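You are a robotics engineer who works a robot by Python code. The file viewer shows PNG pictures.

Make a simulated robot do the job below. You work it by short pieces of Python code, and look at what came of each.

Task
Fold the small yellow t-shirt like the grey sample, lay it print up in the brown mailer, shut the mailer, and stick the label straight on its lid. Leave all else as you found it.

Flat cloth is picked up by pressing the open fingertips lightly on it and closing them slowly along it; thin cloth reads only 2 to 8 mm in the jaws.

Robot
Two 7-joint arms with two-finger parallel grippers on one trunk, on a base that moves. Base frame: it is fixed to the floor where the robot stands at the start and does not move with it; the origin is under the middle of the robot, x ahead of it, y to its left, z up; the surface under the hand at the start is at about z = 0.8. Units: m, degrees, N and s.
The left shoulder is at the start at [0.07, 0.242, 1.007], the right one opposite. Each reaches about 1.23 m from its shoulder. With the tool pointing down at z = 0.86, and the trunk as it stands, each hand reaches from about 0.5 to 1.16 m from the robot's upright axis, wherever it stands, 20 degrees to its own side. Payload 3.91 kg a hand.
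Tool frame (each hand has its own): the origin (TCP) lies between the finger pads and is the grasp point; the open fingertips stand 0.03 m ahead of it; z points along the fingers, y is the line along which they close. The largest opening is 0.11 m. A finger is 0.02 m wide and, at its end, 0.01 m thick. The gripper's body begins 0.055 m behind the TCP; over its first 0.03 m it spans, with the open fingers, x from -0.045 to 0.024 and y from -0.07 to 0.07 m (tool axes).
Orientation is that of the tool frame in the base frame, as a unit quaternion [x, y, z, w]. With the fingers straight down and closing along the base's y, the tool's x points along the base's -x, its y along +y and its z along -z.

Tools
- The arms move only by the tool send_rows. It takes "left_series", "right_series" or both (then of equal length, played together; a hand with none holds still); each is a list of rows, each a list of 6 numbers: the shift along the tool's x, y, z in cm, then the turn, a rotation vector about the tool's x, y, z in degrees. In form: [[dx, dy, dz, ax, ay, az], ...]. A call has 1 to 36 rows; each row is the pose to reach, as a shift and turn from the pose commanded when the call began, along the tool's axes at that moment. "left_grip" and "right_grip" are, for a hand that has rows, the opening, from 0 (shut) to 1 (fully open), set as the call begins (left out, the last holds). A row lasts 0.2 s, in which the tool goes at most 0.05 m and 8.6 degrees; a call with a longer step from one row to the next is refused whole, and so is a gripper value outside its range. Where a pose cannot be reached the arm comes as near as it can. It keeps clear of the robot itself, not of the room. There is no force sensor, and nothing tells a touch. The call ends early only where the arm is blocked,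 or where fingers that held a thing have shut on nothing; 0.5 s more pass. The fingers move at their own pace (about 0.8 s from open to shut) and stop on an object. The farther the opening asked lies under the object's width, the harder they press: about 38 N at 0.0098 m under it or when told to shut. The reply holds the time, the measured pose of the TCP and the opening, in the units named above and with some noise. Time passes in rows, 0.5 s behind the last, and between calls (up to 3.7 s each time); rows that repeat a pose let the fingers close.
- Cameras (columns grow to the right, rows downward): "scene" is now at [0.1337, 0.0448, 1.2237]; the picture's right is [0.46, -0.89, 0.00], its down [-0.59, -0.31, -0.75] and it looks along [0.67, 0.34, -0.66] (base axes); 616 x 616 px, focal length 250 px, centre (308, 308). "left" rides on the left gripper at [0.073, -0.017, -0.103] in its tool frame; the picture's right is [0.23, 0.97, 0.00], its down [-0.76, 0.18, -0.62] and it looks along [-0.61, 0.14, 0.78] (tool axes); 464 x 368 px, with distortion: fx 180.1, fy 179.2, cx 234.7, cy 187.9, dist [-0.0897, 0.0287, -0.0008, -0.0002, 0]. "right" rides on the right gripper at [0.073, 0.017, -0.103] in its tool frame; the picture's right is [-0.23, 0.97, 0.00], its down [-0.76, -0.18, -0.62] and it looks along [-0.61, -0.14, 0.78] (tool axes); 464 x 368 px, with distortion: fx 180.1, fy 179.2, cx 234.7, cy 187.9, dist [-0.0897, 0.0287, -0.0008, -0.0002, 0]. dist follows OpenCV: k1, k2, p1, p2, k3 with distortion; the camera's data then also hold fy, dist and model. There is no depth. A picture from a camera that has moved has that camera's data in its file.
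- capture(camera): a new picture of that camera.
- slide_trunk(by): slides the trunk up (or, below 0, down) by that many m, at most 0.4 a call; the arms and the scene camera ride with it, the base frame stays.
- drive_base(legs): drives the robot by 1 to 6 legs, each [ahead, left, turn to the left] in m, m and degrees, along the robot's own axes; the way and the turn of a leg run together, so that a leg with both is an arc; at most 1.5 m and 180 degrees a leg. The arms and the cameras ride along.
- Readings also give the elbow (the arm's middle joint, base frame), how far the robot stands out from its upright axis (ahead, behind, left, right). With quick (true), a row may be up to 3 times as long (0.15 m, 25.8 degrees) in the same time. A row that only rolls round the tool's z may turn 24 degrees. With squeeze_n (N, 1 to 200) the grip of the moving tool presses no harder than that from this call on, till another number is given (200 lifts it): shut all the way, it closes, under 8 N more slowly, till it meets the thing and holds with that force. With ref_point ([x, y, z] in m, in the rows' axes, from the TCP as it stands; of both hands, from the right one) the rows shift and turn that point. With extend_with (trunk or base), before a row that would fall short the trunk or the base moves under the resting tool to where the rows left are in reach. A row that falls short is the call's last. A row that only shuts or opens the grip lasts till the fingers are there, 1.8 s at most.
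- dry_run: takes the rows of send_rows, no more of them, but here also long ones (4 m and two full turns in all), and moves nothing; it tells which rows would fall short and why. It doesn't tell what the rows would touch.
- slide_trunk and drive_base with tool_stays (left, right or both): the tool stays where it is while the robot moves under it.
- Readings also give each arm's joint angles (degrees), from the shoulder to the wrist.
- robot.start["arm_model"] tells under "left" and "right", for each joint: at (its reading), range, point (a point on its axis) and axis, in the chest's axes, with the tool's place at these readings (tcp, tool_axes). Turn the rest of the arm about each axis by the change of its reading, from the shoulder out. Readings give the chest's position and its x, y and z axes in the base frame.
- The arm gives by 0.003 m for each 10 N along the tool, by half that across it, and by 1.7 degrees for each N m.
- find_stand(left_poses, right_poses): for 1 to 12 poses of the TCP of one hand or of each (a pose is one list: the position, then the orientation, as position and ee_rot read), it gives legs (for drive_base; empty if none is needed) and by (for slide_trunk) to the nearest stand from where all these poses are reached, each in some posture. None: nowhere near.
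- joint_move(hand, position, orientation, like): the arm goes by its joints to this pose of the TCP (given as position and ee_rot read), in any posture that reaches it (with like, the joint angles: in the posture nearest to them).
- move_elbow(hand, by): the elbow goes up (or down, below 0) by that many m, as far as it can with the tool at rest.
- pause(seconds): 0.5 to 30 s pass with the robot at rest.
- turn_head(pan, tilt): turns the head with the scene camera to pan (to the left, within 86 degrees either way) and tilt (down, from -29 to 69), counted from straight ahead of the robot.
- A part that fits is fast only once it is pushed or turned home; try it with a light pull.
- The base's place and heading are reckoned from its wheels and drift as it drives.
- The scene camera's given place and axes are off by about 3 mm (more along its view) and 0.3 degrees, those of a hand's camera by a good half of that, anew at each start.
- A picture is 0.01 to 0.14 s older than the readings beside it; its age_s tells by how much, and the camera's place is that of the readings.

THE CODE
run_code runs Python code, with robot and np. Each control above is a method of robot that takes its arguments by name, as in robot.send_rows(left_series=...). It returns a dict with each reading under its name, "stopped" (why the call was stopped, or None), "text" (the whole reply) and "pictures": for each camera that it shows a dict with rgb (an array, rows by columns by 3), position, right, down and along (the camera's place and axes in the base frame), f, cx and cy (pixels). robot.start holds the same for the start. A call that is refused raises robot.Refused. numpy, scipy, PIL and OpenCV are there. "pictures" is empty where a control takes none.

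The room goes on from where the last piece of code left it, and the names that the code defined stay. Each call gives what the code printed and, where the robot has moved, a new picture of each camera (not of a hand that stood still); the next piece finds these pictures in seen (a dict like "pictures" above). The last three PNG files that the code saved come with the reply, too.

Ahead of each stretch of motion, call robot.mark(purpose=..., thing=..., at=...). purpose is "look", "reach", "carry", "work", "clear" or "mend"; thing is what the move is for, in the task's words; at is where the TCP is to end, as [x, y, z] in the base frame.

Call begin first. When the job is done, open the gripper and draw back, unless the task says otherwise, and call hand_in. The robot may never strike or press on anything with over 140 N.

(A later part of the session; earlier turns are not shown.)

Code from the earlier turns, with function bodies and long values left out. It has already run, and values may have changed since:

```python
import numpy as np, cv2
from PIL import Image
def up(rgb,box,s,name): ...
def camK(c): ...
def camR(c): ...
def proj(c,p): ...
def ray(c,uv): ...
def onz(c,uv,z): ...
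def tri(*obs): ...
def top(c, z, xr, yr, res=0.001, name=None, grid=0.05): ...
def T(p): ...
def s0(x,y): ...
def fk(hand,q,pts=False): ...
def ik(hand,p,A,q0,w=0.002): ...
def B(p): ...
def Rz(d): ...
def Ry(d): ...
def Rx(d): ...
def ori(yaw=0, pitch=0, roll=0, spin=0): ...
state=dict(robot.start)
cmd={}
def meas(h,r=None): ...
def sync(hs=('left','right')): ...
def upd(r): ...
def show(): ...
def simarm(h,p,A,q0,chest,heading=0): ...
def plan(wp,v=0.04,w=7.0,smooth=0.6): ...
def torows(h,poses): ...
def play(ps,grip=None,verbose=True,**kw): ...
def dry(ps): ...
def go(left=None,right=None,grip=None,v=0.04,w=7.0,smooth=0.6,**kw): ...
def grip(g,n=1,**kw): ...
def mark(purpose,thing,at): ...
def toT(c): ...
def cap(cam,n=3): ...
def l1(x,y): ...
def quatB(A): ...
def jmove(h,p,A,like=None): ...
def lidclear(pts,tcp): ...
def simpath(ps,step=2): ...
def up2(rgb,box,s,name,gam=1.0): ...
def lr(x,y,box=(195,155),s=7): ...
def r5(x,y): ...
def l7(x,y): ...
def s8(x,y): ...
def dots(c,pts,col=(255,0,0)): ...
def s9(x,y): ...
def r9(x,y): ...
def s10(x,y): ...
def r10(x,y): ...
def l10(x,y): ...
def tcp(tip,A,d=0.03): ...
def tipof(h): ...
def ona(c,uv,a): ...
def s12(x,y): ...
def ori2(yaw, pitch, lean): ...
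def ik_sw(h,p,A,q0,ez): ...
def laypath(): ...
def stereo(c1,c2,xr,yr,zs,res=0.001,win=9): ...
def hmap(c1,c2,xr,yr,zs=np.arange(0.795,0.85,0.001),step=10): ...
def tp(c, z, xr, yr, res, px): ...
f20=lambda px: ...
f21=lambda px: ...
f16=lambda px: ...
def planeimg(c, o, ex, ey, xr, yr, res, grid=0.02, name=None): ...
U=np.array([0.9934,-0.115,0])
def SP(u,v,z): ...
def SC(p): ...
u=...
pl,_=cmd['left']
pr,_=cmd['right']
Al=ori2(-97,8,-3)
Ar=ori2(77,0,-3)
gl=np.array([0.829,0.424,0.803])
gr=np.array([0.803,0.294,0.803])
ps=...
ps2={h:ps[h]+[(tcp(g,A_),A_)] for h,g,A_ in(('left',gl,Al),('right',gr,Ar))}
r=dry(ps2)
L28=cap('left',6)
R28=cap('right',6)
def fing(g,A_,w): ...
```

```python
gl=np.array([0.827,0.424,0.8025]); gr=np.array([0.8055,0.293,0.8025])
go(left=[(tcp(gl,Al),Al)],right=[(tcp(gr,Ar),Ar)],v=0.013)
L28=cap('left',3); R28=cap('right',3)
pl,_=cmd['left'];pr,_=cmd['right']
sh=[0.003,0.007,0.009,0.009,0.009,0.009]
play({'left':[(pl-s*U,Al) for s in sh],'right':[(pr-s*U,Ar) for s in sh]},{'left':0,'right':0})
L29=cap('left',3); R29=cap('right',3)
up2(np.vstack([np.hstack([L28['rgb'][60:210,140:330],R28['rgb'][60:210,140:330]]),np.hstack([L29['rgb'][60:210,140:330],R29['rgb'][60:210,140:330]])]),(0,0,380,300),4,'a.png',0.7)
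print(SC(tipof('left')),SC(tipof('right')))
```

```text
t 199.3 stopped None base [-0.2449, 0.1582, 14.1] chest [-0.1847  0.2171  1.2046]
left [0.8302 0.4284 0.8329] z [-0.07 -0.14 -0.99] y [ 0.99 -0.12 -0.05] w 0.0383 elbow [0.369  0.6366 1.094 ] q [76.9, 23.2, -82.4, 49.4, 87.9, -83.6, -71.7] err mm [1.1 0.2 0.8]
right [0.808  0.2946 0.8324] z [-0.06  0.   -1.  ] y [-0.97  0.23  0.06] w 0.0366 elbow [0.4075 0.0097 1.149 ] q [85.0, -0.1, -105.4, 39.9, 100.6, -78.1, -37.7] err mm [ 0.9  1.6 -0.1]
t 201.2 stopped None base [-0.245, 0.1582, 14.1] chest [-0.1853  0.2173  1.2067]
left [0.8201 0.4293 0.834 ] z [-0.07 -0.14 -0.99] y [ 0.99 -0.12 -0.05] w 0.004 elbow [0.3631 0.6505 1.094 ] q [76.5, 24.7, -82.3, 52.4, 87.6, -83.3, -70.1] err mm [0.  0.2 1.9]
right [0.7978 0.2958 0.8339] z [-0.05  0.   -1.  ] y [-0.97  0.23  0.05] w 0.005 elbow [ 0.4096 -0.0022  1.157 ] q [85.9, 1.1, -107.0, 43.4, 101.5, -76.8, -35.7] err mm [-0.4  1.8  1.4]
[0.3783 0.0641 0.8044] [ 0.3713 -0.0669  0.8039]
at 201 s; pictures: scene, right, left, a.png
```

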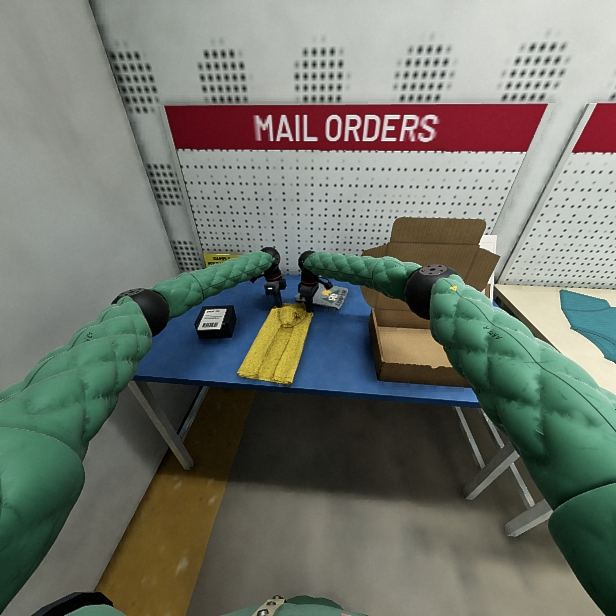

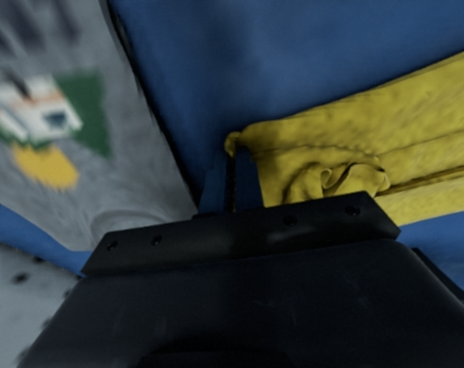

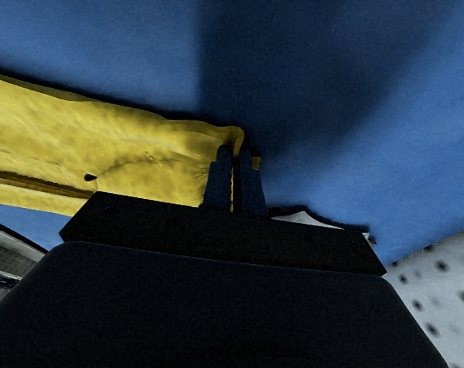

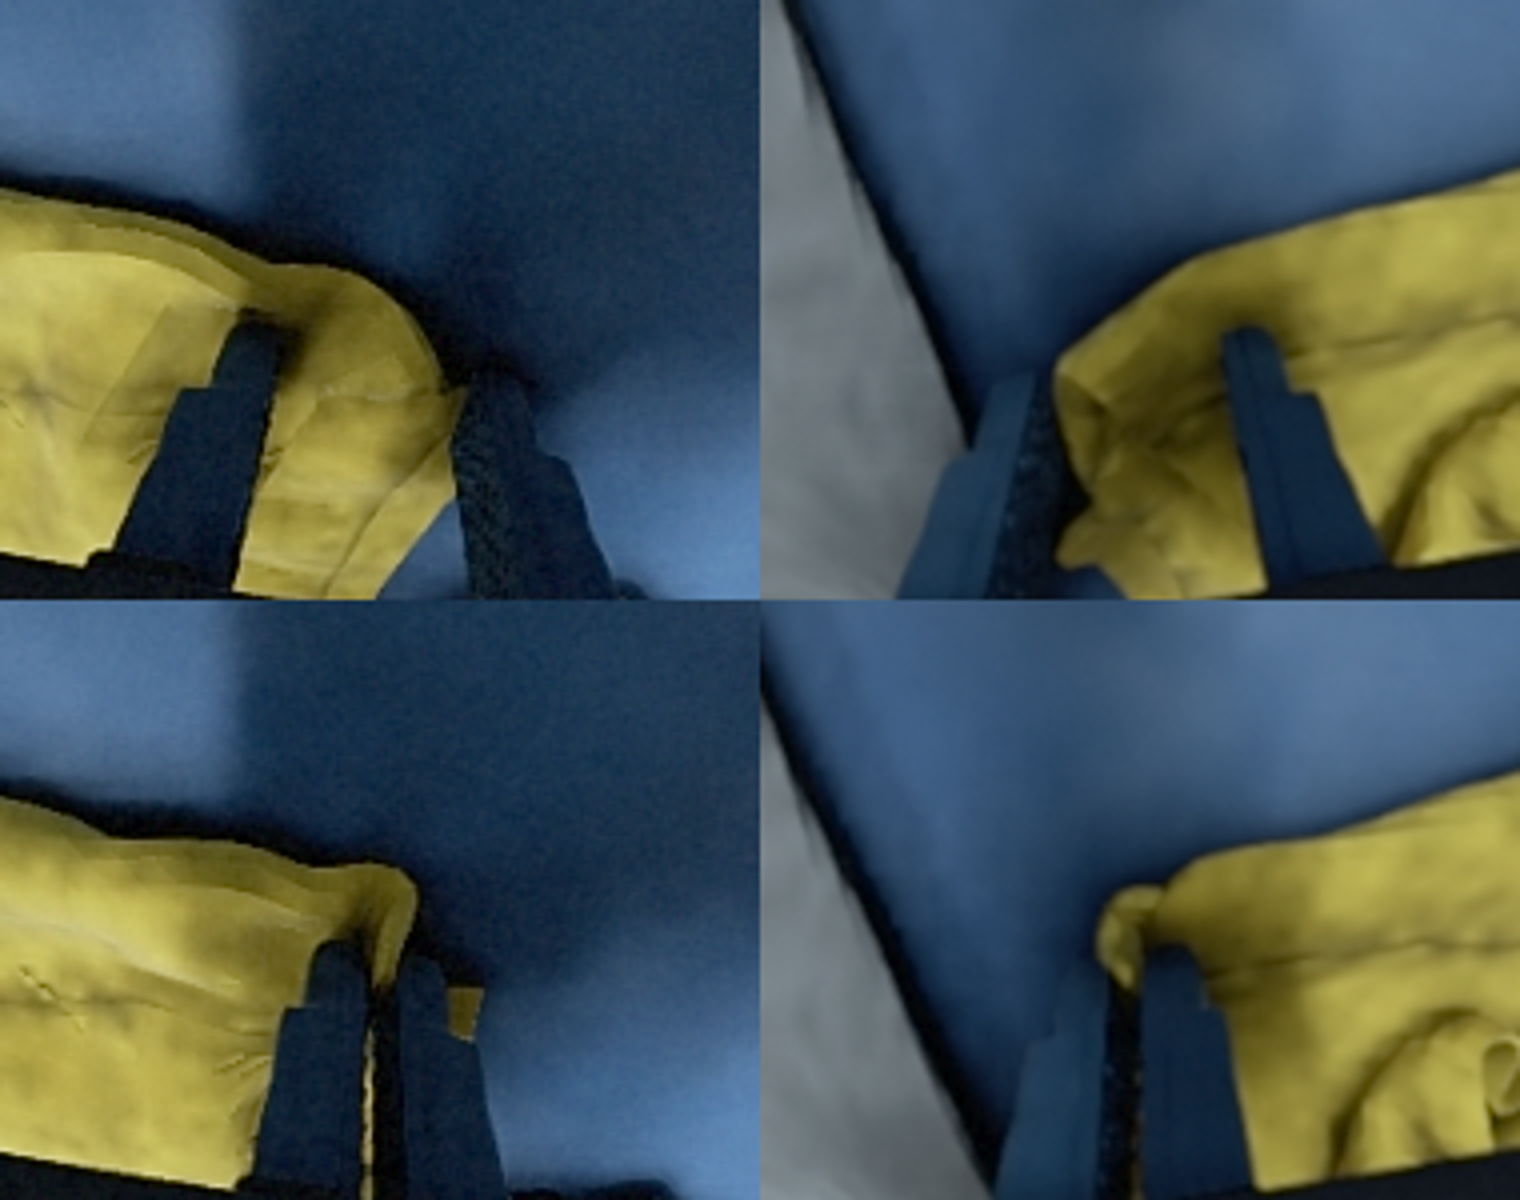

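```python
def oriS(yaw,pitch,lean): return Rz(-6.6)@Ry(-lean)@ori(yaw,pitch)
Lw=[];Rw=[]
for (u,z,lean,du) in [(0.352,0.845,3,-0.003),(0.295,0.888,12,-0.002),(0.205,0.905,22,0),(0.11,0.886,32,0.002),(0.052,0.85,38,0.003),(0.024,0.824,40,0.003)]:
    Al=oriS(-90,8,lean);Ar=oriS(90,4,lean)
    Lw.append((tcp(SP(u-du,0.0665,z),Al),Al)); Rw.append((tcp(SP(u+du,-0.068,z),Ar),Ar))
ps=plan({'left':Lw,'right':Rw},v=0.026); simpath(ps); r=dry(ps)
if 'every row' in r['text']:
    mark('work','the yellow t-shirt',ps['left'][-1][0])
    play(ps)
    L25=cap('left',4); R25=cap('right',4); up2(np.hstack([L25['rgb'][:220],R25['rgb'][:220]]),(0,0,928,220),2,'a.png',0.7)
    S25=cap('scene',8); top(S25,0.815,(0.33,0.75),(0.15,0.65),0.0005,'c.png')
```

```text
left q [ 57.  67. -83. 130.  32. -55. -22.] elbow [0.08 0.94 1.09] lid clear 0.261 ik err 0.0 lmax 0.94
right q [  94.   10. -120.  117.   42.  -80.   36.] elbow [ 0.42 -0.09  1.23] lid clear 0.025 ik err 0.0 lmax 0.34
dry: 19 rows; every row is in reach
t 206.2 stopped None base [-0.245, 0.1582, 14.1] chest [-0.1899  0.2191  1.2045]
left [0.4457 0.4755 0.8462] z [ 0.62 -0.21 -0.76] y [ 0.76 -0.09  0.64] w 0.0043 elbow [0.0826 0.943  1.092 ] q [61.5, 67.4, -85.9, 131.1, 31.5, -55.4, -20.4] err mm [ 0.7  0.5 -0.6]
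right [0.4341 0.3354 0.8476] z [ 0.64  0.   -0.77] y [-0.76  0.09 -0.64] w 0.005 elbow [ 0.4068 -0.0798  1.264 ] q [98.4, 8.9, -122.8, 118.1, 43.0, -77.4, 39.6] err mm [-0.5  1.   0.7]
at 207 s; pictures: scene, right, left, a.png, c.png
```

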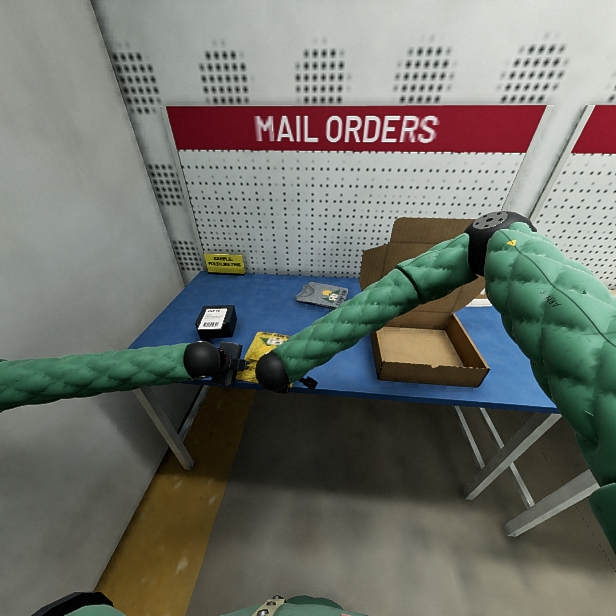

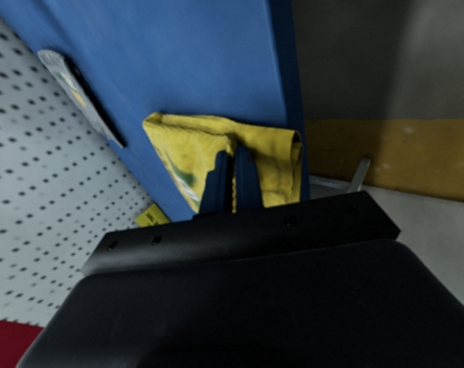

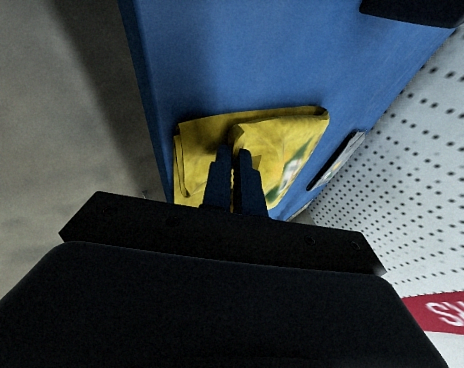

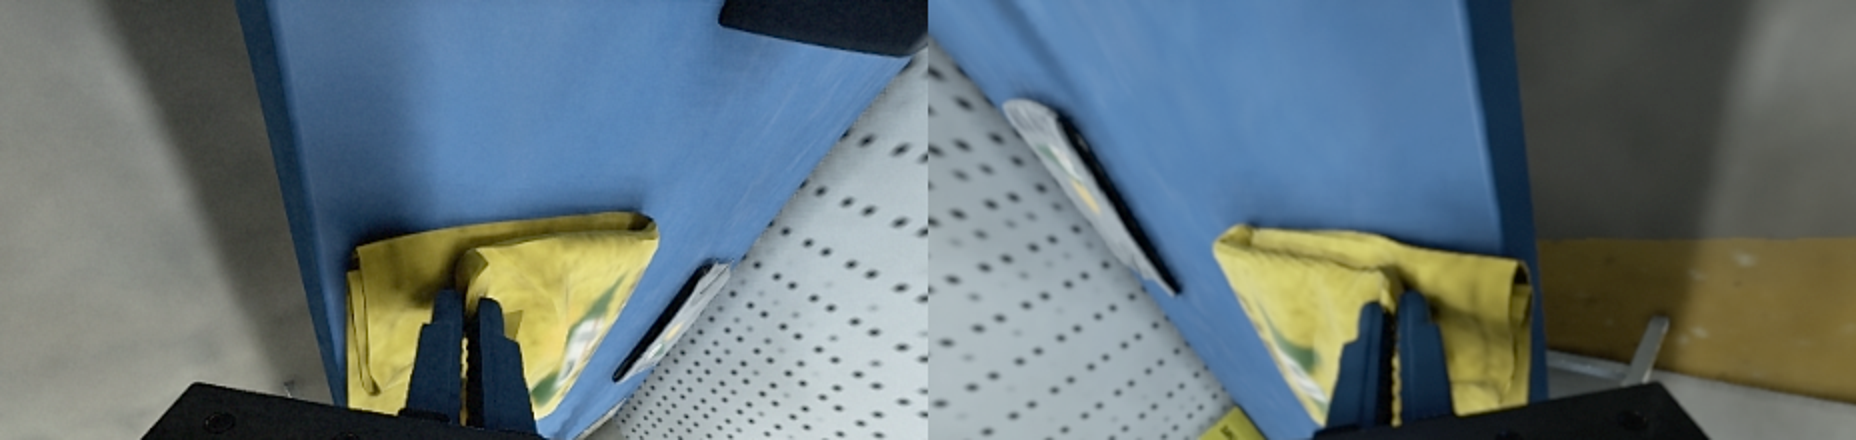

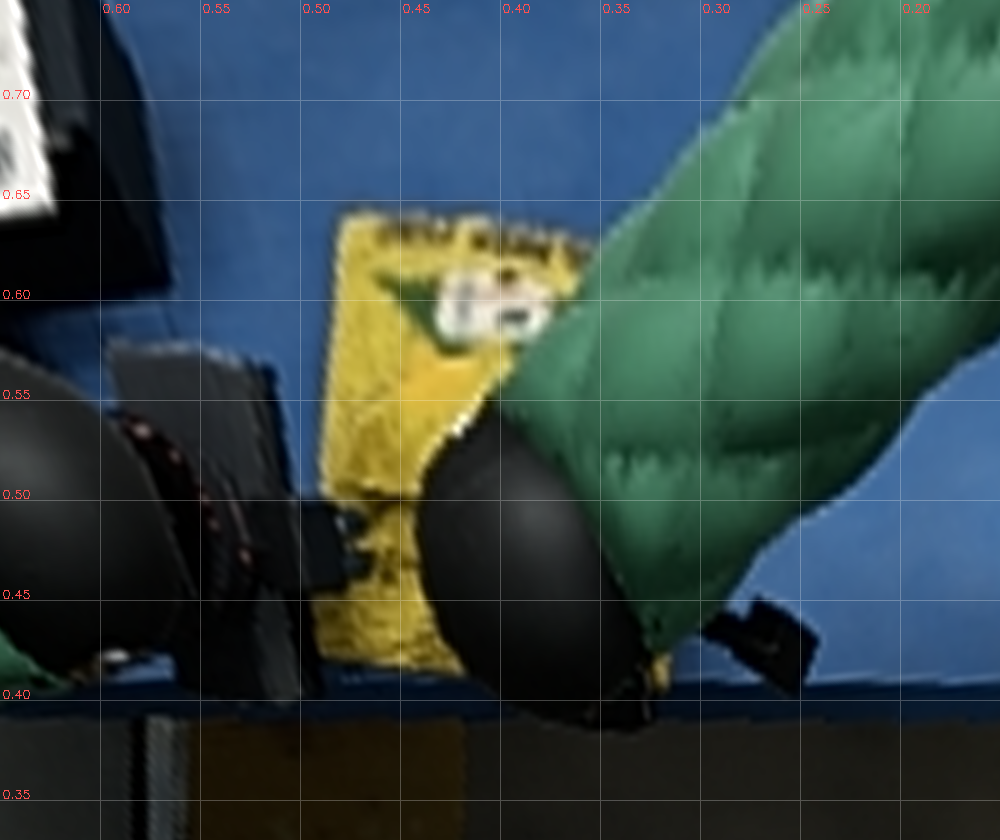

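```python
L30=cap('left',8); R30=cap('right',8)
a=top(L30,0.804,(0.38,0.68),(0.36,0.56),0.0004,grid=0.02); b=top(R30,0.804,(0.38,0.68),(0.24,0.44),0.0004,grid=0.02)
n=min(len(a),len(b)); Image.fromarray(np.hstack([a[:n],b[:n]])).save('a.png')
up2(L30['rgb'],(160,90,340,220),7,'b.png',0.8)
for n,c,uv,z in [('hem L',L30,(176,124),0.806),('hem R',R30,(299,131),0.806),('fold L',L30,(326,109),0.81),('fold R',R30,(146,117),0.81)]: print(n,SC(onz(c,uv,z)))
```

```text
hem L [-0.0229  0.0946  0.806 ]
hem R [-0.0217 -0.0892  0.806 ]
fold L [0.1818 0.0911 0.81  ]
fold R [ 0.1965 -0.0874  0.81  ]
at 207 s; pictures: a.png, b.png
```

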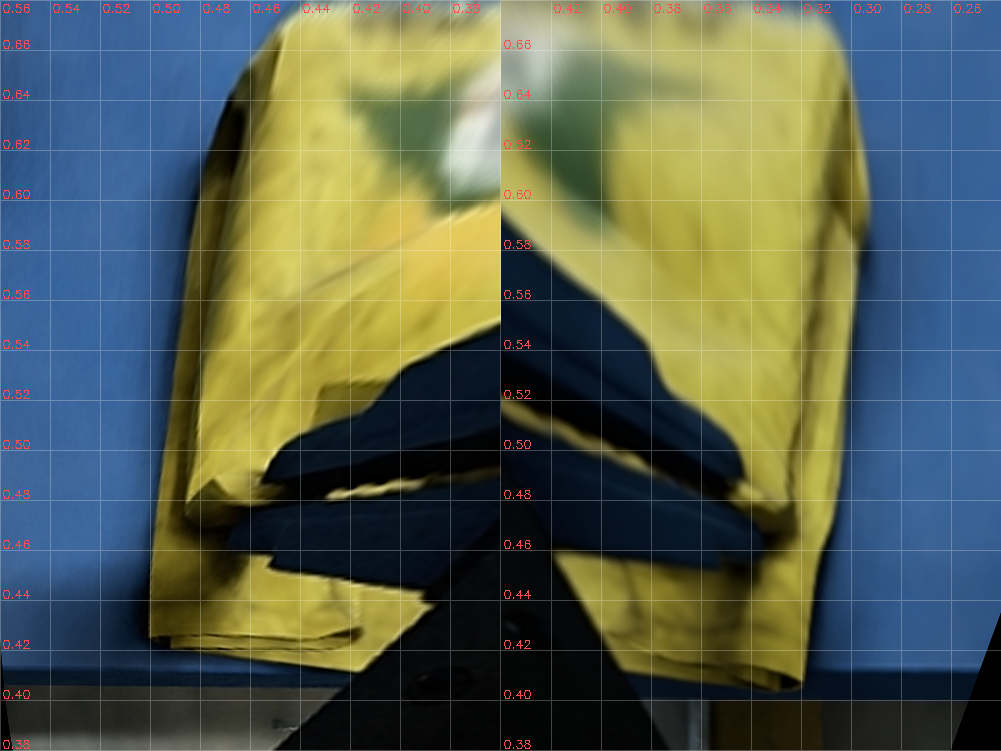

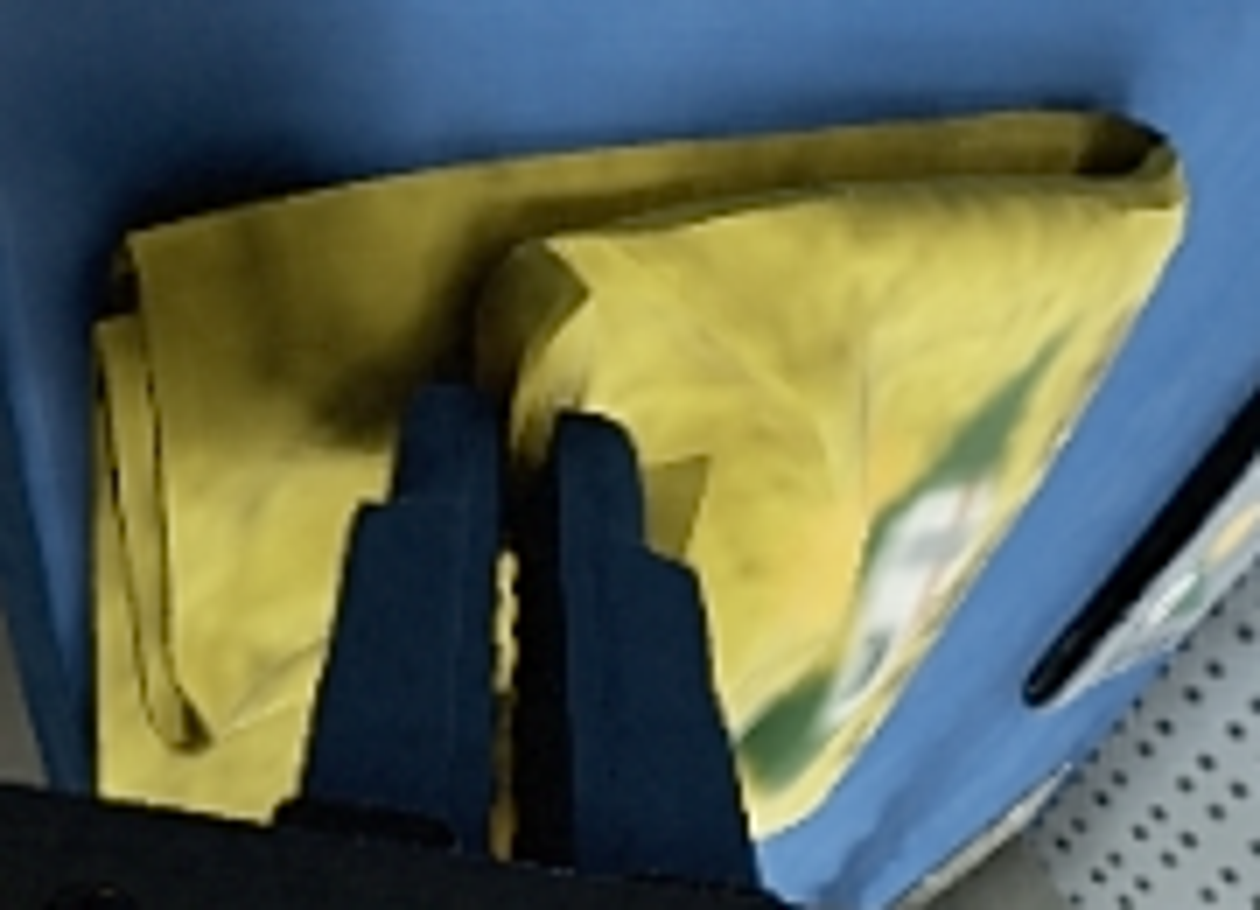

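```python
Al=cmd['left'][1];Ar=cmd['right'][1]
tl=cmd['left'][0]+0.03*Al[:,2]; tr=cmd['right'][0]+0.03*Ar[:,2]; print(tl,tr)
def Z(p,z): return np.array([p[0],p[1],z])
tl2=tl+[-0.031,-0.005,0]; tr2=tr+[-0.022,-0.005,0]
mark('work','the yellow t-shirt',tcp(Z(tl2,0.81),Al))
go(left=[(tcp(Z(tl,0.8105),Al),Al),(tcp(Z(tl2,0.8105),Al),Al)],right=[(tcp(Z(tr,0.8108),Ar),Ar),(tcp(Z(tr2,0.8108),Ar),Ar)],v=0.008,smooth=0.4)
L30=cap('left',8); R30=cap('right',8)
a=top(L30,0.804,(0.35,0.65),(0.36,0.56),0.0004,grid=0.02); b=top(R30,0.804,(0.35,0.65),(0.24,0.44),0.0004,grid=0.02)
n=min(len(a),len(b)); Image.fromarray(np.hstack([a[:n],b[:n]])).save('a.png')
```

```text
[0.4635089 0.4686461 0.824    ] [0.4540018 0.3343438 0.824    ]
t 208.4 stopped None base [-0.2449, 0.1582, 14.1] chest [-0.1908  0.2188  1.2045]
left [0.4158 0.4705 0.8348] z [ 0.62 -0.21 -0.75] y [ 0.76 -0.09  0.65] w 0.0043 elbow [0.0709 0.9459 1.085 ] q [58.7, 68.2, -86.0, 133.8, 26.9, -56.3, -17.6] err mm [1.8 0.5 1.5]
right [0.4118 0.3308 0.8353] z [ 0.65 -0.   -0.76] y [-0.76  0.09 -0.65] w 0.005 elbow [ 0.4082 -0.0781  1.25  ] q [96.9, 8.7, -123.3, 119.9, 41.1, -79.4, 41.6] err mm [-0.9  1.3  1.6]
at 208 s; pictures: scene, right, left, a.png
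```

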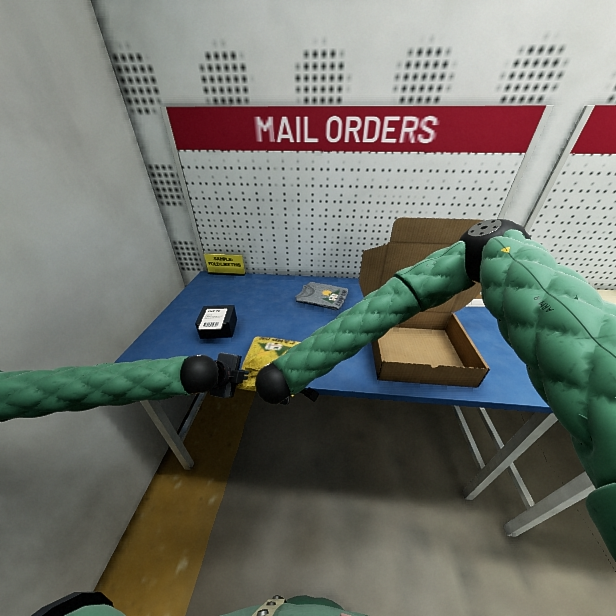

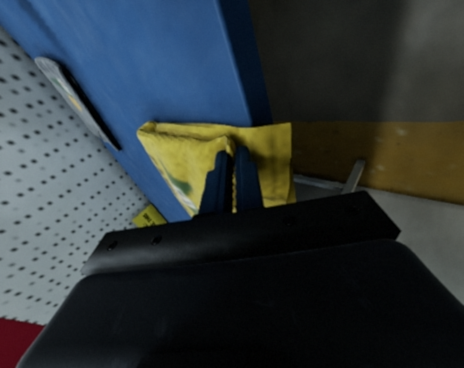

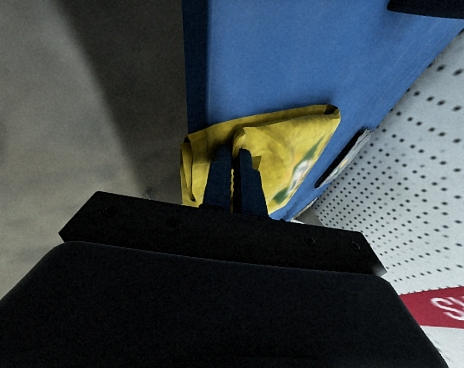

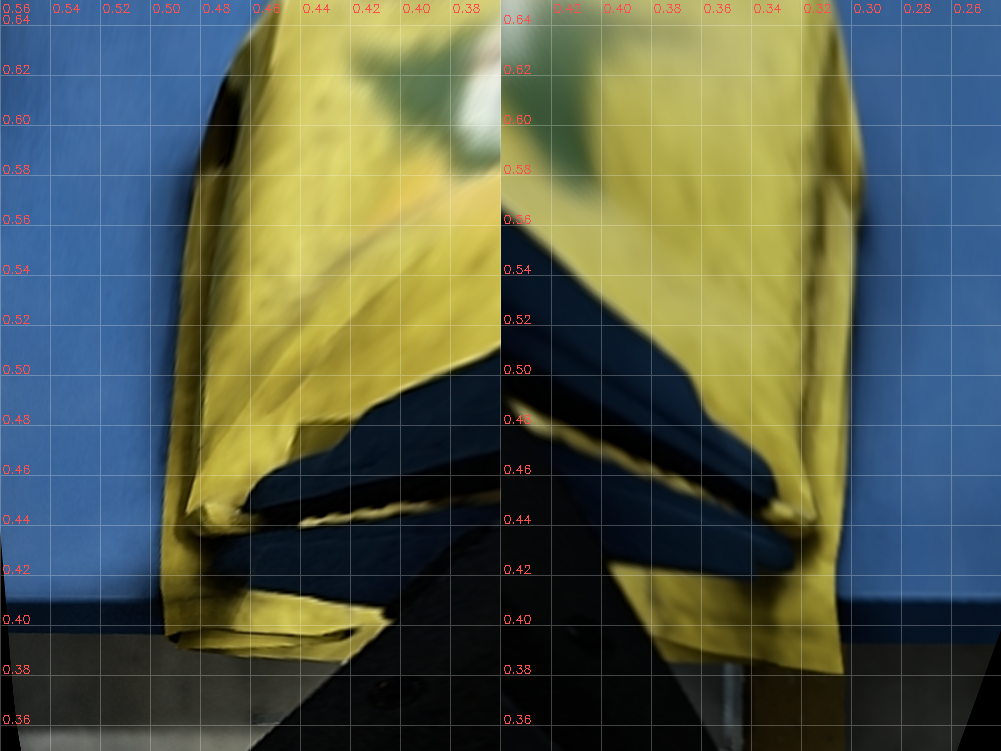

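```python
tl3=Z(tl2+[-0.018,0.002,0],0.818); tr3=Z(tr2+[-0.022,-0.001,0],0.818)
Al2=oriS(-90,2,38); Ar2=Ar
ps=plan({'left':[(tcp(Z(tl2,0.82),Al),Al),(tcp(tl3,Al2),Al2)],'right':[(tcp(Z(tr2,0.82),Ar),Ar),(tcp(tr3,Ar2),Ar2)]},v=0.008,smooth=0.4); simpath(ps)
mark('work','the yellow t-shirt',ps['left'][-1][0])
play(ps)
pl,Al=cmd['left'];pr,Ar=cmd['right']
ps=plan({'left':[(pl+[0,0,0.004],Al),(pl-0.04*Al[:,2]+[-0.004,0,0.002],Al)],'right':[(pr+[0,0,0.004],Ar),(pr-0.04*Ar[:,2]+[-0.004,0,0.002],Ar)]},v=[0.0015,0.012]); simpath(ps)
mark('clear','the yellow t-shirt',ps['left'][-1][0])
play(ps,{'left':0.22,'right':0.22})
L31=cap('left',6); R31=cap('right',6); up2(np.hstack([L31['rgb'][40:220,120:360],R31['rgb'][40:220,110:350]]),(0,0,480,180),3,'a.png',0.7)
```

```text
left q [ 59.  67. -87. 136.  27. -65. -16.] elbow [0.08 0.94 1.08] lid clear 0.369 ik err 0.0 lmax 0.95
right q [  96.    8. -123.  121.   42.  -81.   43.] elbow [ 0.41 -0.07  1.25] lid clear 0.209 ik err 0.0 lmax 0.33
t 210.1 stopped None base [-0.245, 0.1582, 14.1] chest [-0.1902  0.2189  1.2046]
left [0.3974 0.4689 0.841 ] z [ 0.61 -0.1  -0.79] y [ 0.78 -0.09  0.62] w 0.0043 elbow [0.0828 0.9399 1.081 ] q [59.3, 66.8, -86.2, 136.5, 27.0, -66.5, -15.9] err mm [ 1.1  0.1 -0.6]
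right [0.3901 0.3296 0.841 ] z [ 0.65 -0.   -0.76] y [-0.76  0.09 -0.64] w 0.005 elbow [ 0.4082 -0.074   1.253 ] q [97.2, 8.3, -123.1, 122.3, 41.4, -81.3, 43.3] err mm [-0.5  1.1  0.1]
left q [ 60.  70. -86. 140.  29. -67. -16.] elbow [0.07 0.95 1.1 ] lid clear 0.37 ik err 0.0 lmax 0.95
right q [  98.    8. -121.  125.   45.  -84.   44.] elbow [ 0.41 -0.07  1.27] lid clear 0.218 ik err 0.0 lmax 0.33
t 212.3 stopped None base [-0.2449, 0.1582, 14.1] chest [-0.1908  0.2191  1.2049]
left [0.3688 0.4735 0.8752] z [ 0.61 -0.1  -0.79] y [ 0.78 -0.09  0.62] w 0.0244 elbow [0.0642 0.9518 1.098 ] q [60.3, 69.6, -84.9, 141.4, 29.1, -68.8, -15.9] err mm [0.8 0.5 0.1]
right [0.3606 0.3291 0.8739] z [ 0.64 -0.   -0.76] y [-0.76  0.09 -0.64] w 0.0238 elbow [ 0.4058 -0.0713  1.273 ] q [99.2, 8.1, -121.0, 126.4, 44.1, -84.3, 44.8] err mm [-0.2  0.5  0.4]
at 213 s; pictures: scene, right, left, a.png
```

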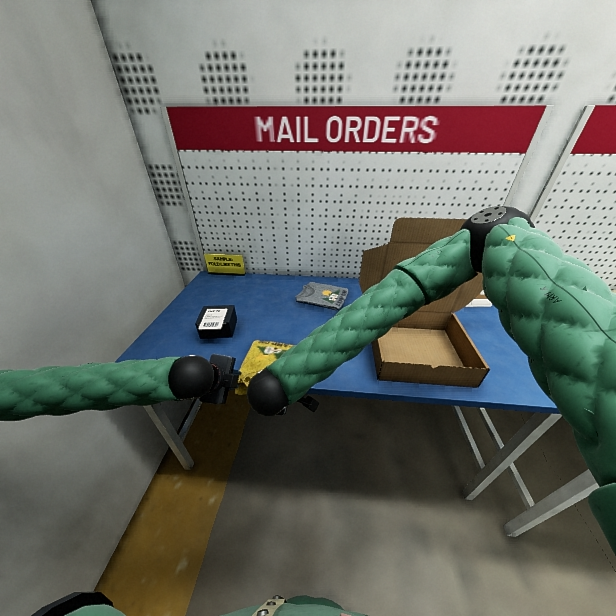

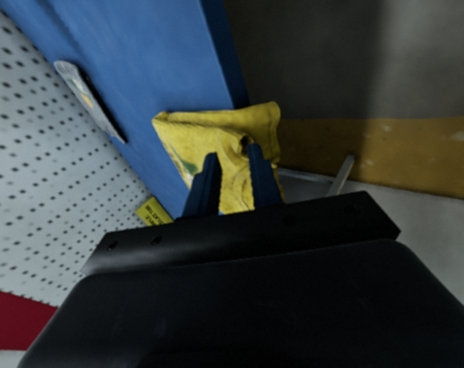

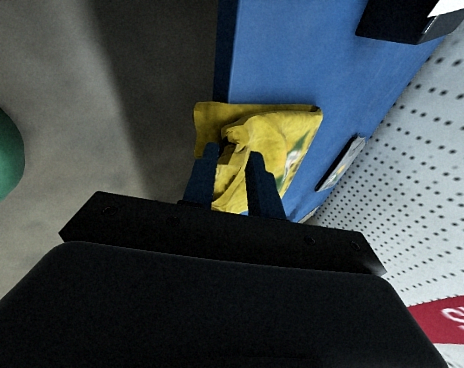

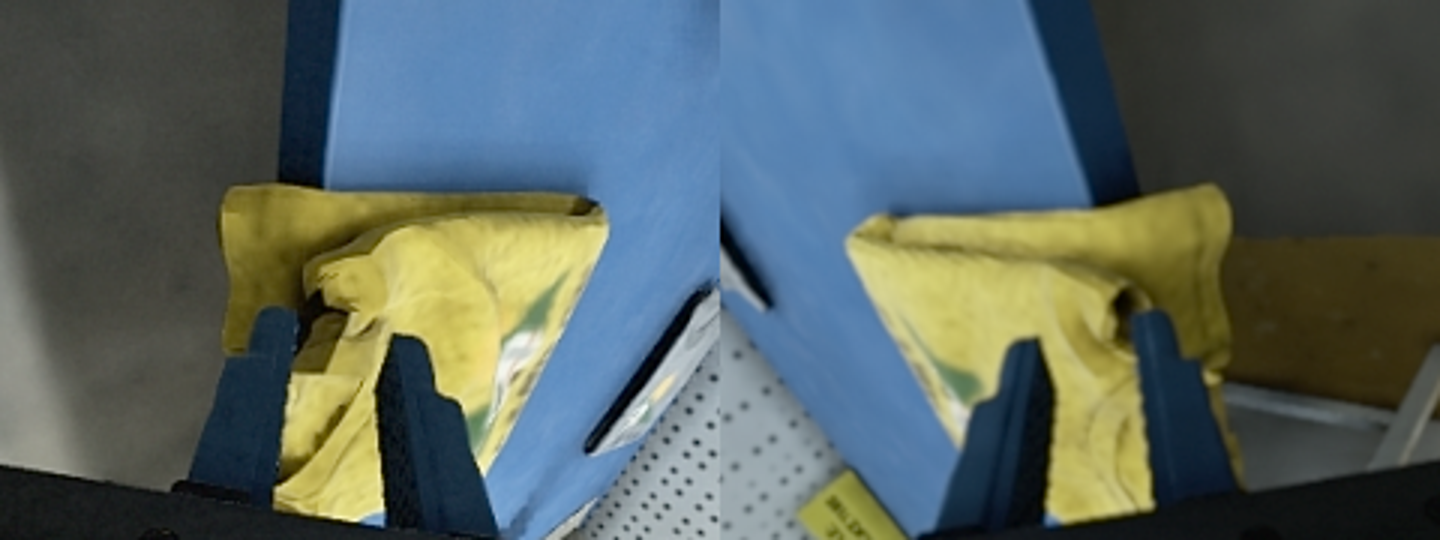

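```python
L31=cap('left',8); R31=cap('right',8)
up2(L31['rgb'],(180,90,340,220),7,'b.png',0.7); up2(R31['rgb'],(140,90,300,220),7,'a.png',0.7)
for n,c,uv,z in [('hem L',L31,(196,103),0.80),('hem R',R31,(277,103),0.80),('fold L',L31,(321,110),0.812),('fold R',R31,(154,120),0.812),('corner L',L31,(223,130),0.82),('corner R',R31,(248,140),0.82),('table edge L',L31,(230,100),0.80),('table edge R',R31,(232,108),0.80)]: print(n,np.round(onz(c,uv,z),3))
```

```text
hem L [0.378 0.499 0.8  ]
hem R [0.363 0.304 0.8  ]
fold L [0.583 0.474 0.812]
fold R [0.586 0.304 0.812]
corner L [0.395 0.479 0.82 ]
corner R [0.389 0.329 0.82 ]
table edge L [0.414 0.498 0.8  ]
table edge R [0.416 0.304 0.8  ]
at 213 s; pictures: b.png, a.png
```

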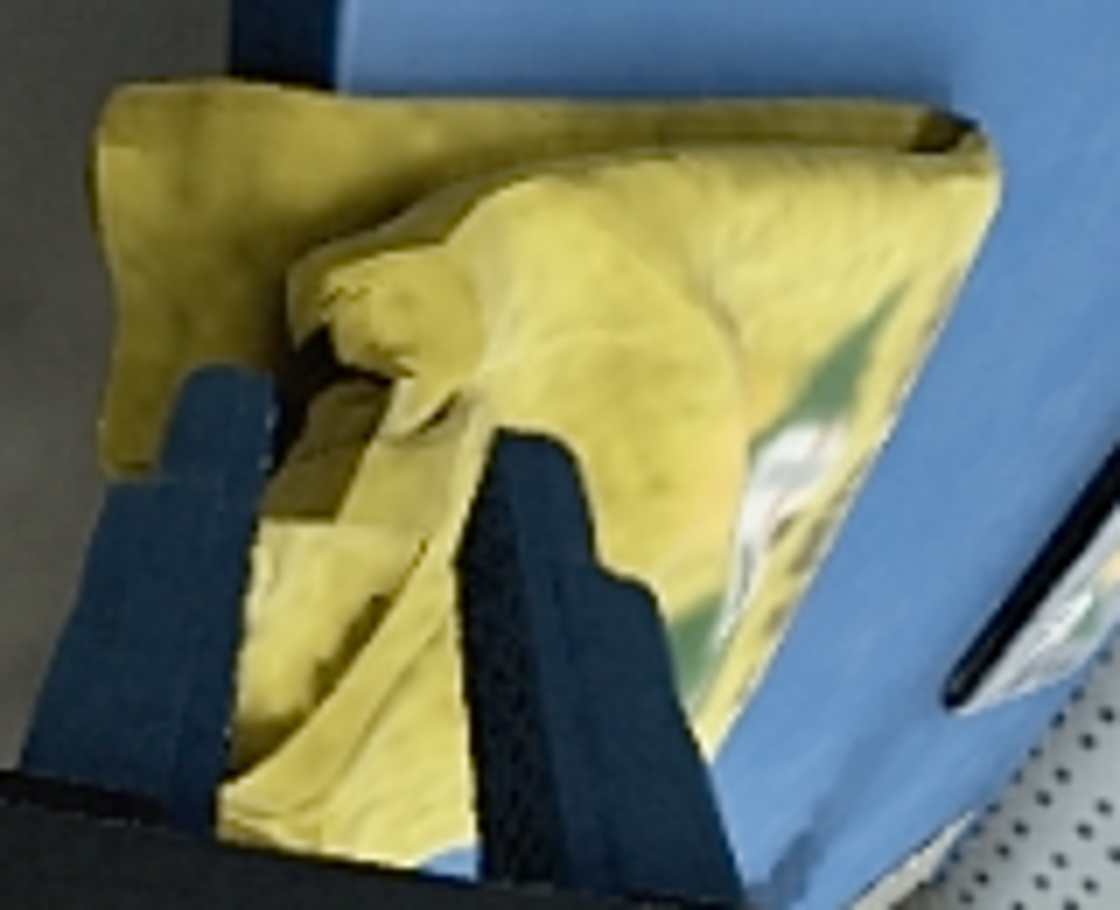

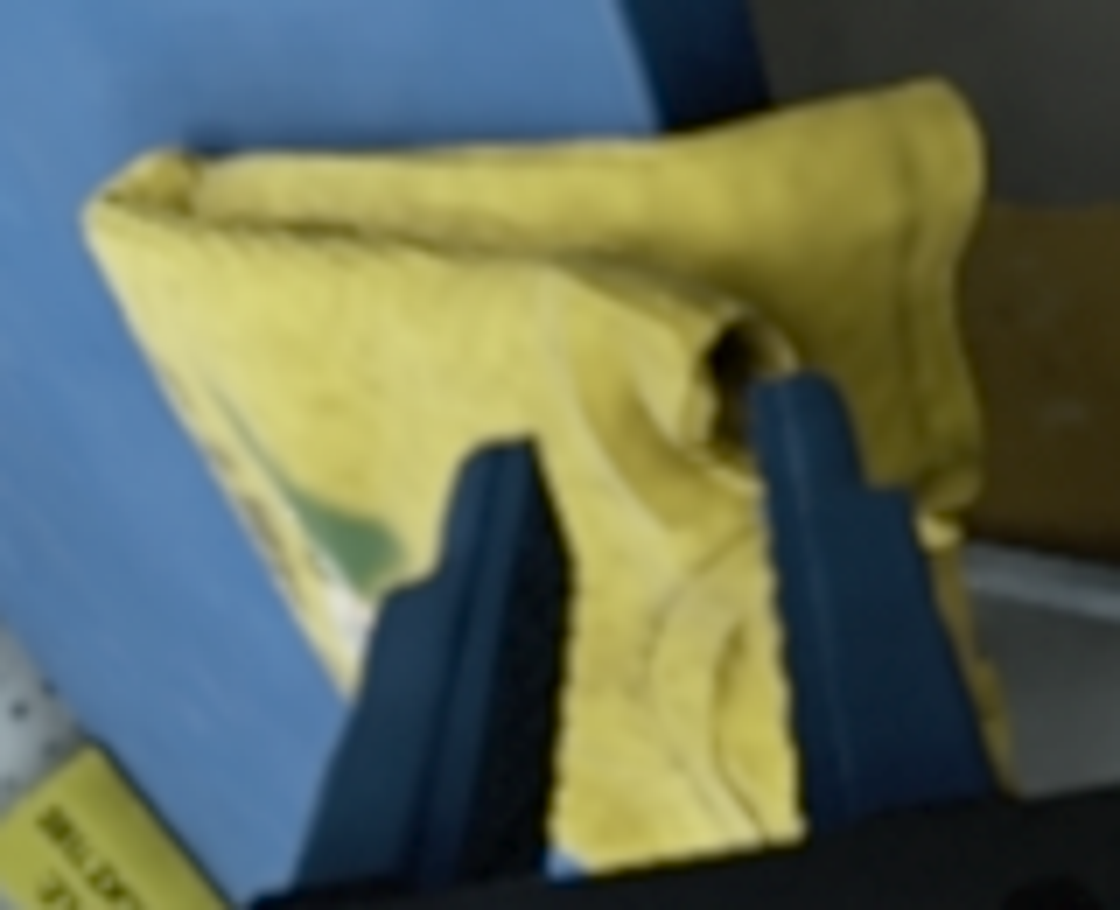

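```python
def oriH(hand,head,lean):  # jaws close up/down; fingers head 'head' deg left of +a, 'lean' deg up from straight down; camera outboard
    return Rz(head)@Ry(-lean)@ori(-90 if hand=='left' else 90)
for cl in (0.05,-0.02):
  ch=np.array([-0.19,cl,1.2]); hd=0
  for h,tip_,A_ in [('left',(0.415,0.41,0.82),oriH('left',-30,75)),('right',(0.39,0.375,0.8),oriH('right',30,80)),('left',(0.41,0.465,0.81),oriH('left',-10,75)),('right',(0.41,0.335,0.81),oriH('right',5,75)),('left',(0.52,-0.025,0.82),oriH('left',0,0)),('right',(0.52,-0.16,0.82),oriH('right',0,0)),('left',(0.6,0.62,0.88),oriH('left',10,85))]:
    q,e,pts=simarm(h,tcp(tip_,A_),A_,state[h+'_joint angles'],ch,0); print(cl,h,np.round(q),round(e,3),np.round(pts[3],2))
```

```text
0.05 left [ 48.  84. -90. 127. -65. -24.  42.] 0.0 [-0.06  0.82  1.14]
0.05 right [  94.  -18. -138.  108.    0.  -89.   49.] 0.0 [ 0.38 -0.01  1.21]
0.05 left [ 47.  85. -93. 129. -47. -44.  30.] 0.0 [-0.06  0.82  1.14]
0.05 right [  94.  -19. -133.  105.   23. -100.   50.] 0.0 [0.38 0.   1.21]
0.05 left [ 67.  21. -79.  98.  69. -95. -15.] 0.0 [0.35 0.45 1.01]
0.05 right [  93.   46. -113.  109.   86.  -70.  -27.] 0.0 [ 0.27 -0.56  1.21]
0.05 left [ 52.  78. -82. 109. -35. -47.  29.] 0.0 [-0.    0.81  1.12]
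-0.02 left [ 52.  89. -95. 122. -85. -22.  64.] 0.0 [-0.09  0.76  1.17]
-0.02 right [  93.  -23. -136.  100.    4.  -86.   47.] 0.0 [ 0.36 -0.03  1.21]
-0.02 left [ 49.  90. -95. 125. -55. -38.  40.] 0.0 [-0.1   0.76  1.18]
-0.02 right [  91.  -23. -130.   97.   24.  -99.   46.] 0.0 [ 0.36 -0.03  1.19]
-0.02 left [ 67.  28. -79. 102.  71. -94. -18.] 0.0 [0.33 0.44 1.02]
-0.02 right [  92.   40. -111.  108.   86.  -71.  -22.] 0.0 [ 0.31 -0.59  1.2 ]
-0.02 left [ 53.  81. -83. 104. -40. -41.  36.] 0.0 [-0.03  0.75  1.13]
at 213 s; pictures: none, as the robot has not moved
```

```python
mark('reach','the yellow t-shirt',cmd['left'][0])
r=upd(robot.drive_base(legs=[[0,-0.145,0]],tool_stays='both')); sync(); show()
L32=cap('left',6); R32=cap('right',6)
up2(np.hstack([L32['rgb'][40:220,120:360],R32['rgb'][40:220,110:350]]),(0,0,480,180),3,'a.png',0.7)
Al=oriH('left',-25,72); Ar=oriH('right',35,75)
ps=plan({'left':[(tcp((0.345,0.455,0.845),Al),Al)],'right':[(tcp((0.33,0.325,0.815),Ar),Ar)]},v=0.025); simpath(ps); r=dry(ps)
```

```text
t 216.2 stopped None base [-0.2095, 0.0144, 14.0] chest [-0.1903  0.0722  1.2017]
left [0.3707 0.4687 0.8747] z [ 0.61 -0.1  -0.79] y [ 0.78 -0.09  0.62] w 0.0244 elbow [-0.0672  0.8464  1.171 ] q [60.1, 86.6, -84.6, 137.3, 36.5, -50.6, -28.0] err mm [0. 0. 0.]
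right [0.3617 0.325  0.874 ] z [ 0.64 -0.   -0.76] y [-0.76  0.09 -0.64] w 0.0238 elbow [ 0.4039 -0.0914  1.251 ] q [96.9, -5.5, -115.5, 112.7, 50.8, -85.6, 42.6] err mm [0. 0. 0.]
left q [ 52.  93. -99. 135. -57. -28.  35.] elbow [-0.12  0.85  1.19] lid clear 0.376 ik err 0.0 lmax 0.85
right q [  98.  -13. -140.  121.   -2.  -90.   49.] elbow [ 0.39 -0.03  1.25] lid clear 0.207 ik err 0.0 lmax 0.32
dry: 10 rows; every row is in reach
at 216 s; pictures: scene, right, left, a.png
```

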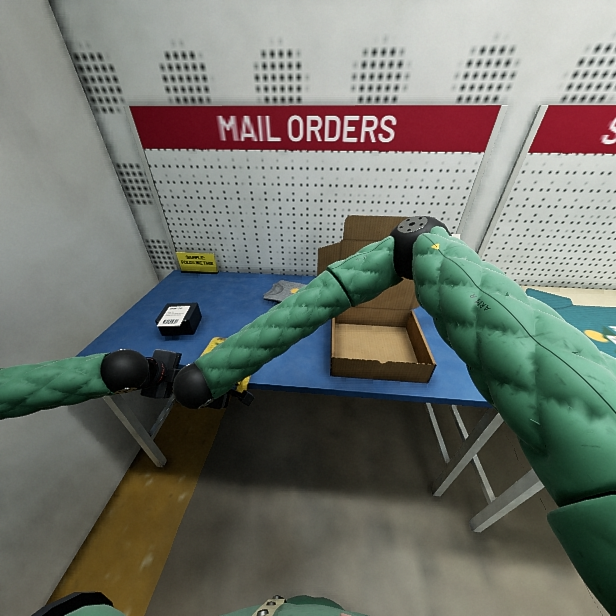

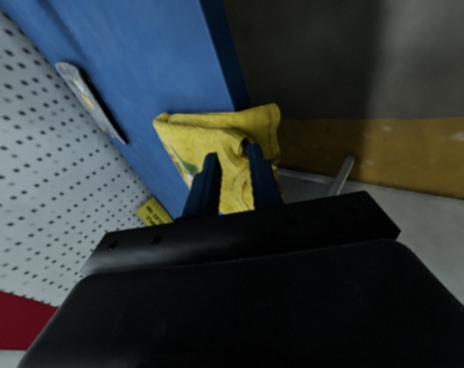

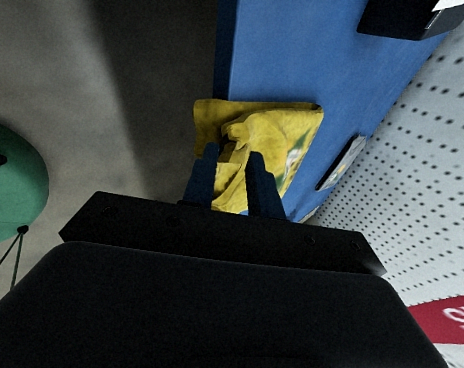

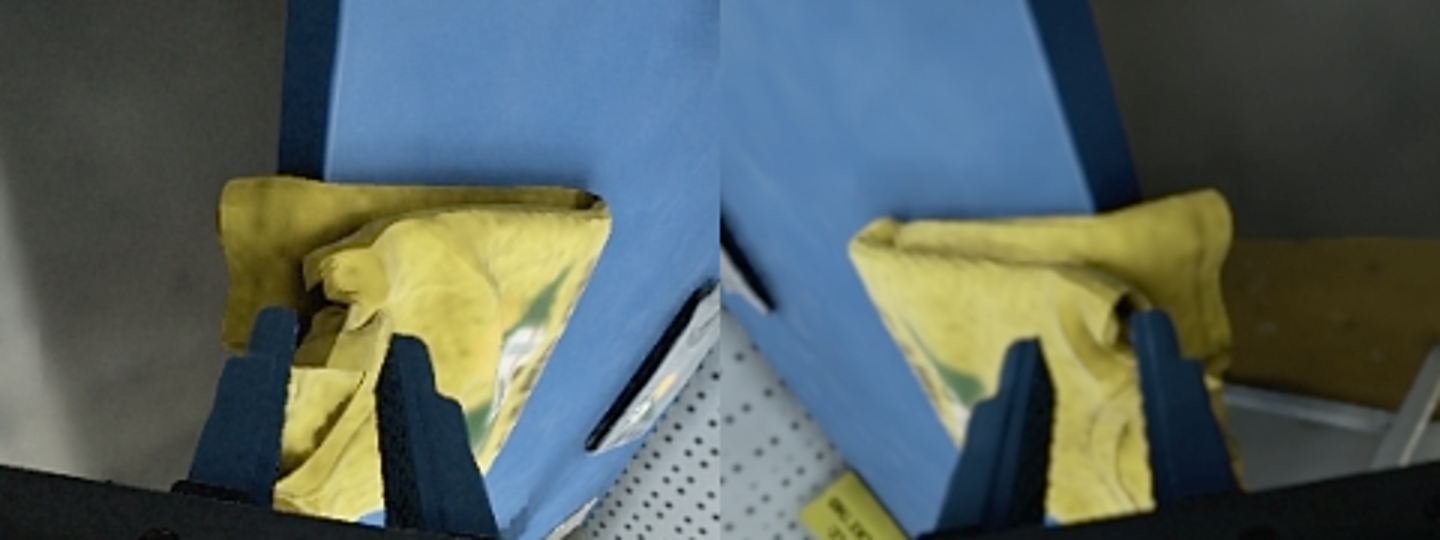

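```python
r=upd(robot.move_elbow(hand='left',by=-0.16)); show()
ps=plan({'left':[(tcp((0.345,0.455,0.845),Al),Al)],'right':[(tcp((0.33,0.325,0.815),Ar),Ar)]},v=0.025); simpath(ps); r=dry(ps)
if 'every row' in r['text']:
    mark('reach','the yellow t-shirt',ps['left'][-1][0])
    play(ps,{'left':0.3,'right':0.3})
    L33=cap('left',8); R33=cap('right',8)
    up2(np.ascontiguousarray(np.rot90(L33['rgb'][20:220,130:330],1)),(0,0,200,200),5,'a.png',0.7); up2(np.ascontiguousarray(np.rot90(R33['rgb'][20:220,130:330],-1)),(0,0,200,200),5,'b.png',0.7)
```

```text
t 220.2 stopped None base [-0.2095, 0.0146, 14.0] chest [-0.1908  0.0731  1.2017]
left [0.3708 0.4693 0.8749] z [ 0.61 -0.11 -0.79] y [ 0.78 -0.09  0.62] w 0.0244 elbow [-0.1237  0.8182  1.017 ] q [-10.1, 70.7, -5.6, 137.3, 40.8, -63.0, -46.4] err mm [0.  0.6 0.2]
right [0.3615 0.3255 0.8741] z [ 0.64 -0.   -0.76] y [-0.76  0.09 -0.64] w 0.0238 elbow [ 0.4039 -0.0914  1.251 ] q [96.9, -5.4, -115.5, 112.7, 50.8, -85.6, 42.6] err mm [-0.2  0.6  0.1]
left q [-42.  59.  13. 135.  26. -15. -64.] elbow [-0.28  0.78  0.98] lid clear 0.376 ik err 0.0 lmax 0.82
right q [  98.  -13. -140.  121.   -2.  -90.   49.] elbow [ 0.39 -0.03  1.25] lid clear 0.207 ik err 0.0 lmax 0.32
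dry: 10 rows; every row is in reach
t 223.2 stopped None base [-0.2095, 0.0145, 14.1] chest [-0.1922  0.0723  1.2002]
left [0.3192 0.4666 0.8547] z [ 0.86 -0.4  -0.31] y [ 0.28 -0.13  0.95] w 0.0333 elbow [-0.2852  0.7781  0.979 ] q [-42.9, 59.2, 14.5, 136.1, 24.1, -15.1, -61.6] err mm [ 0.  -0.4  0.4]
right [0.3065 0.3072 0.8225] z [ 0.79  0.55 -0.26] y [-0.21 -0.15 -0.97] w 0.033 elbow [ 0.4087 -0.1174  1.166 ] q [89.0, -3.3, -131.9, 122.1, -9.4, -89.1, 34.7] err mm [ 0.3 -1.2 -0.3]
at 223 s; pictures: scene, right, left, a.png, b.png
```

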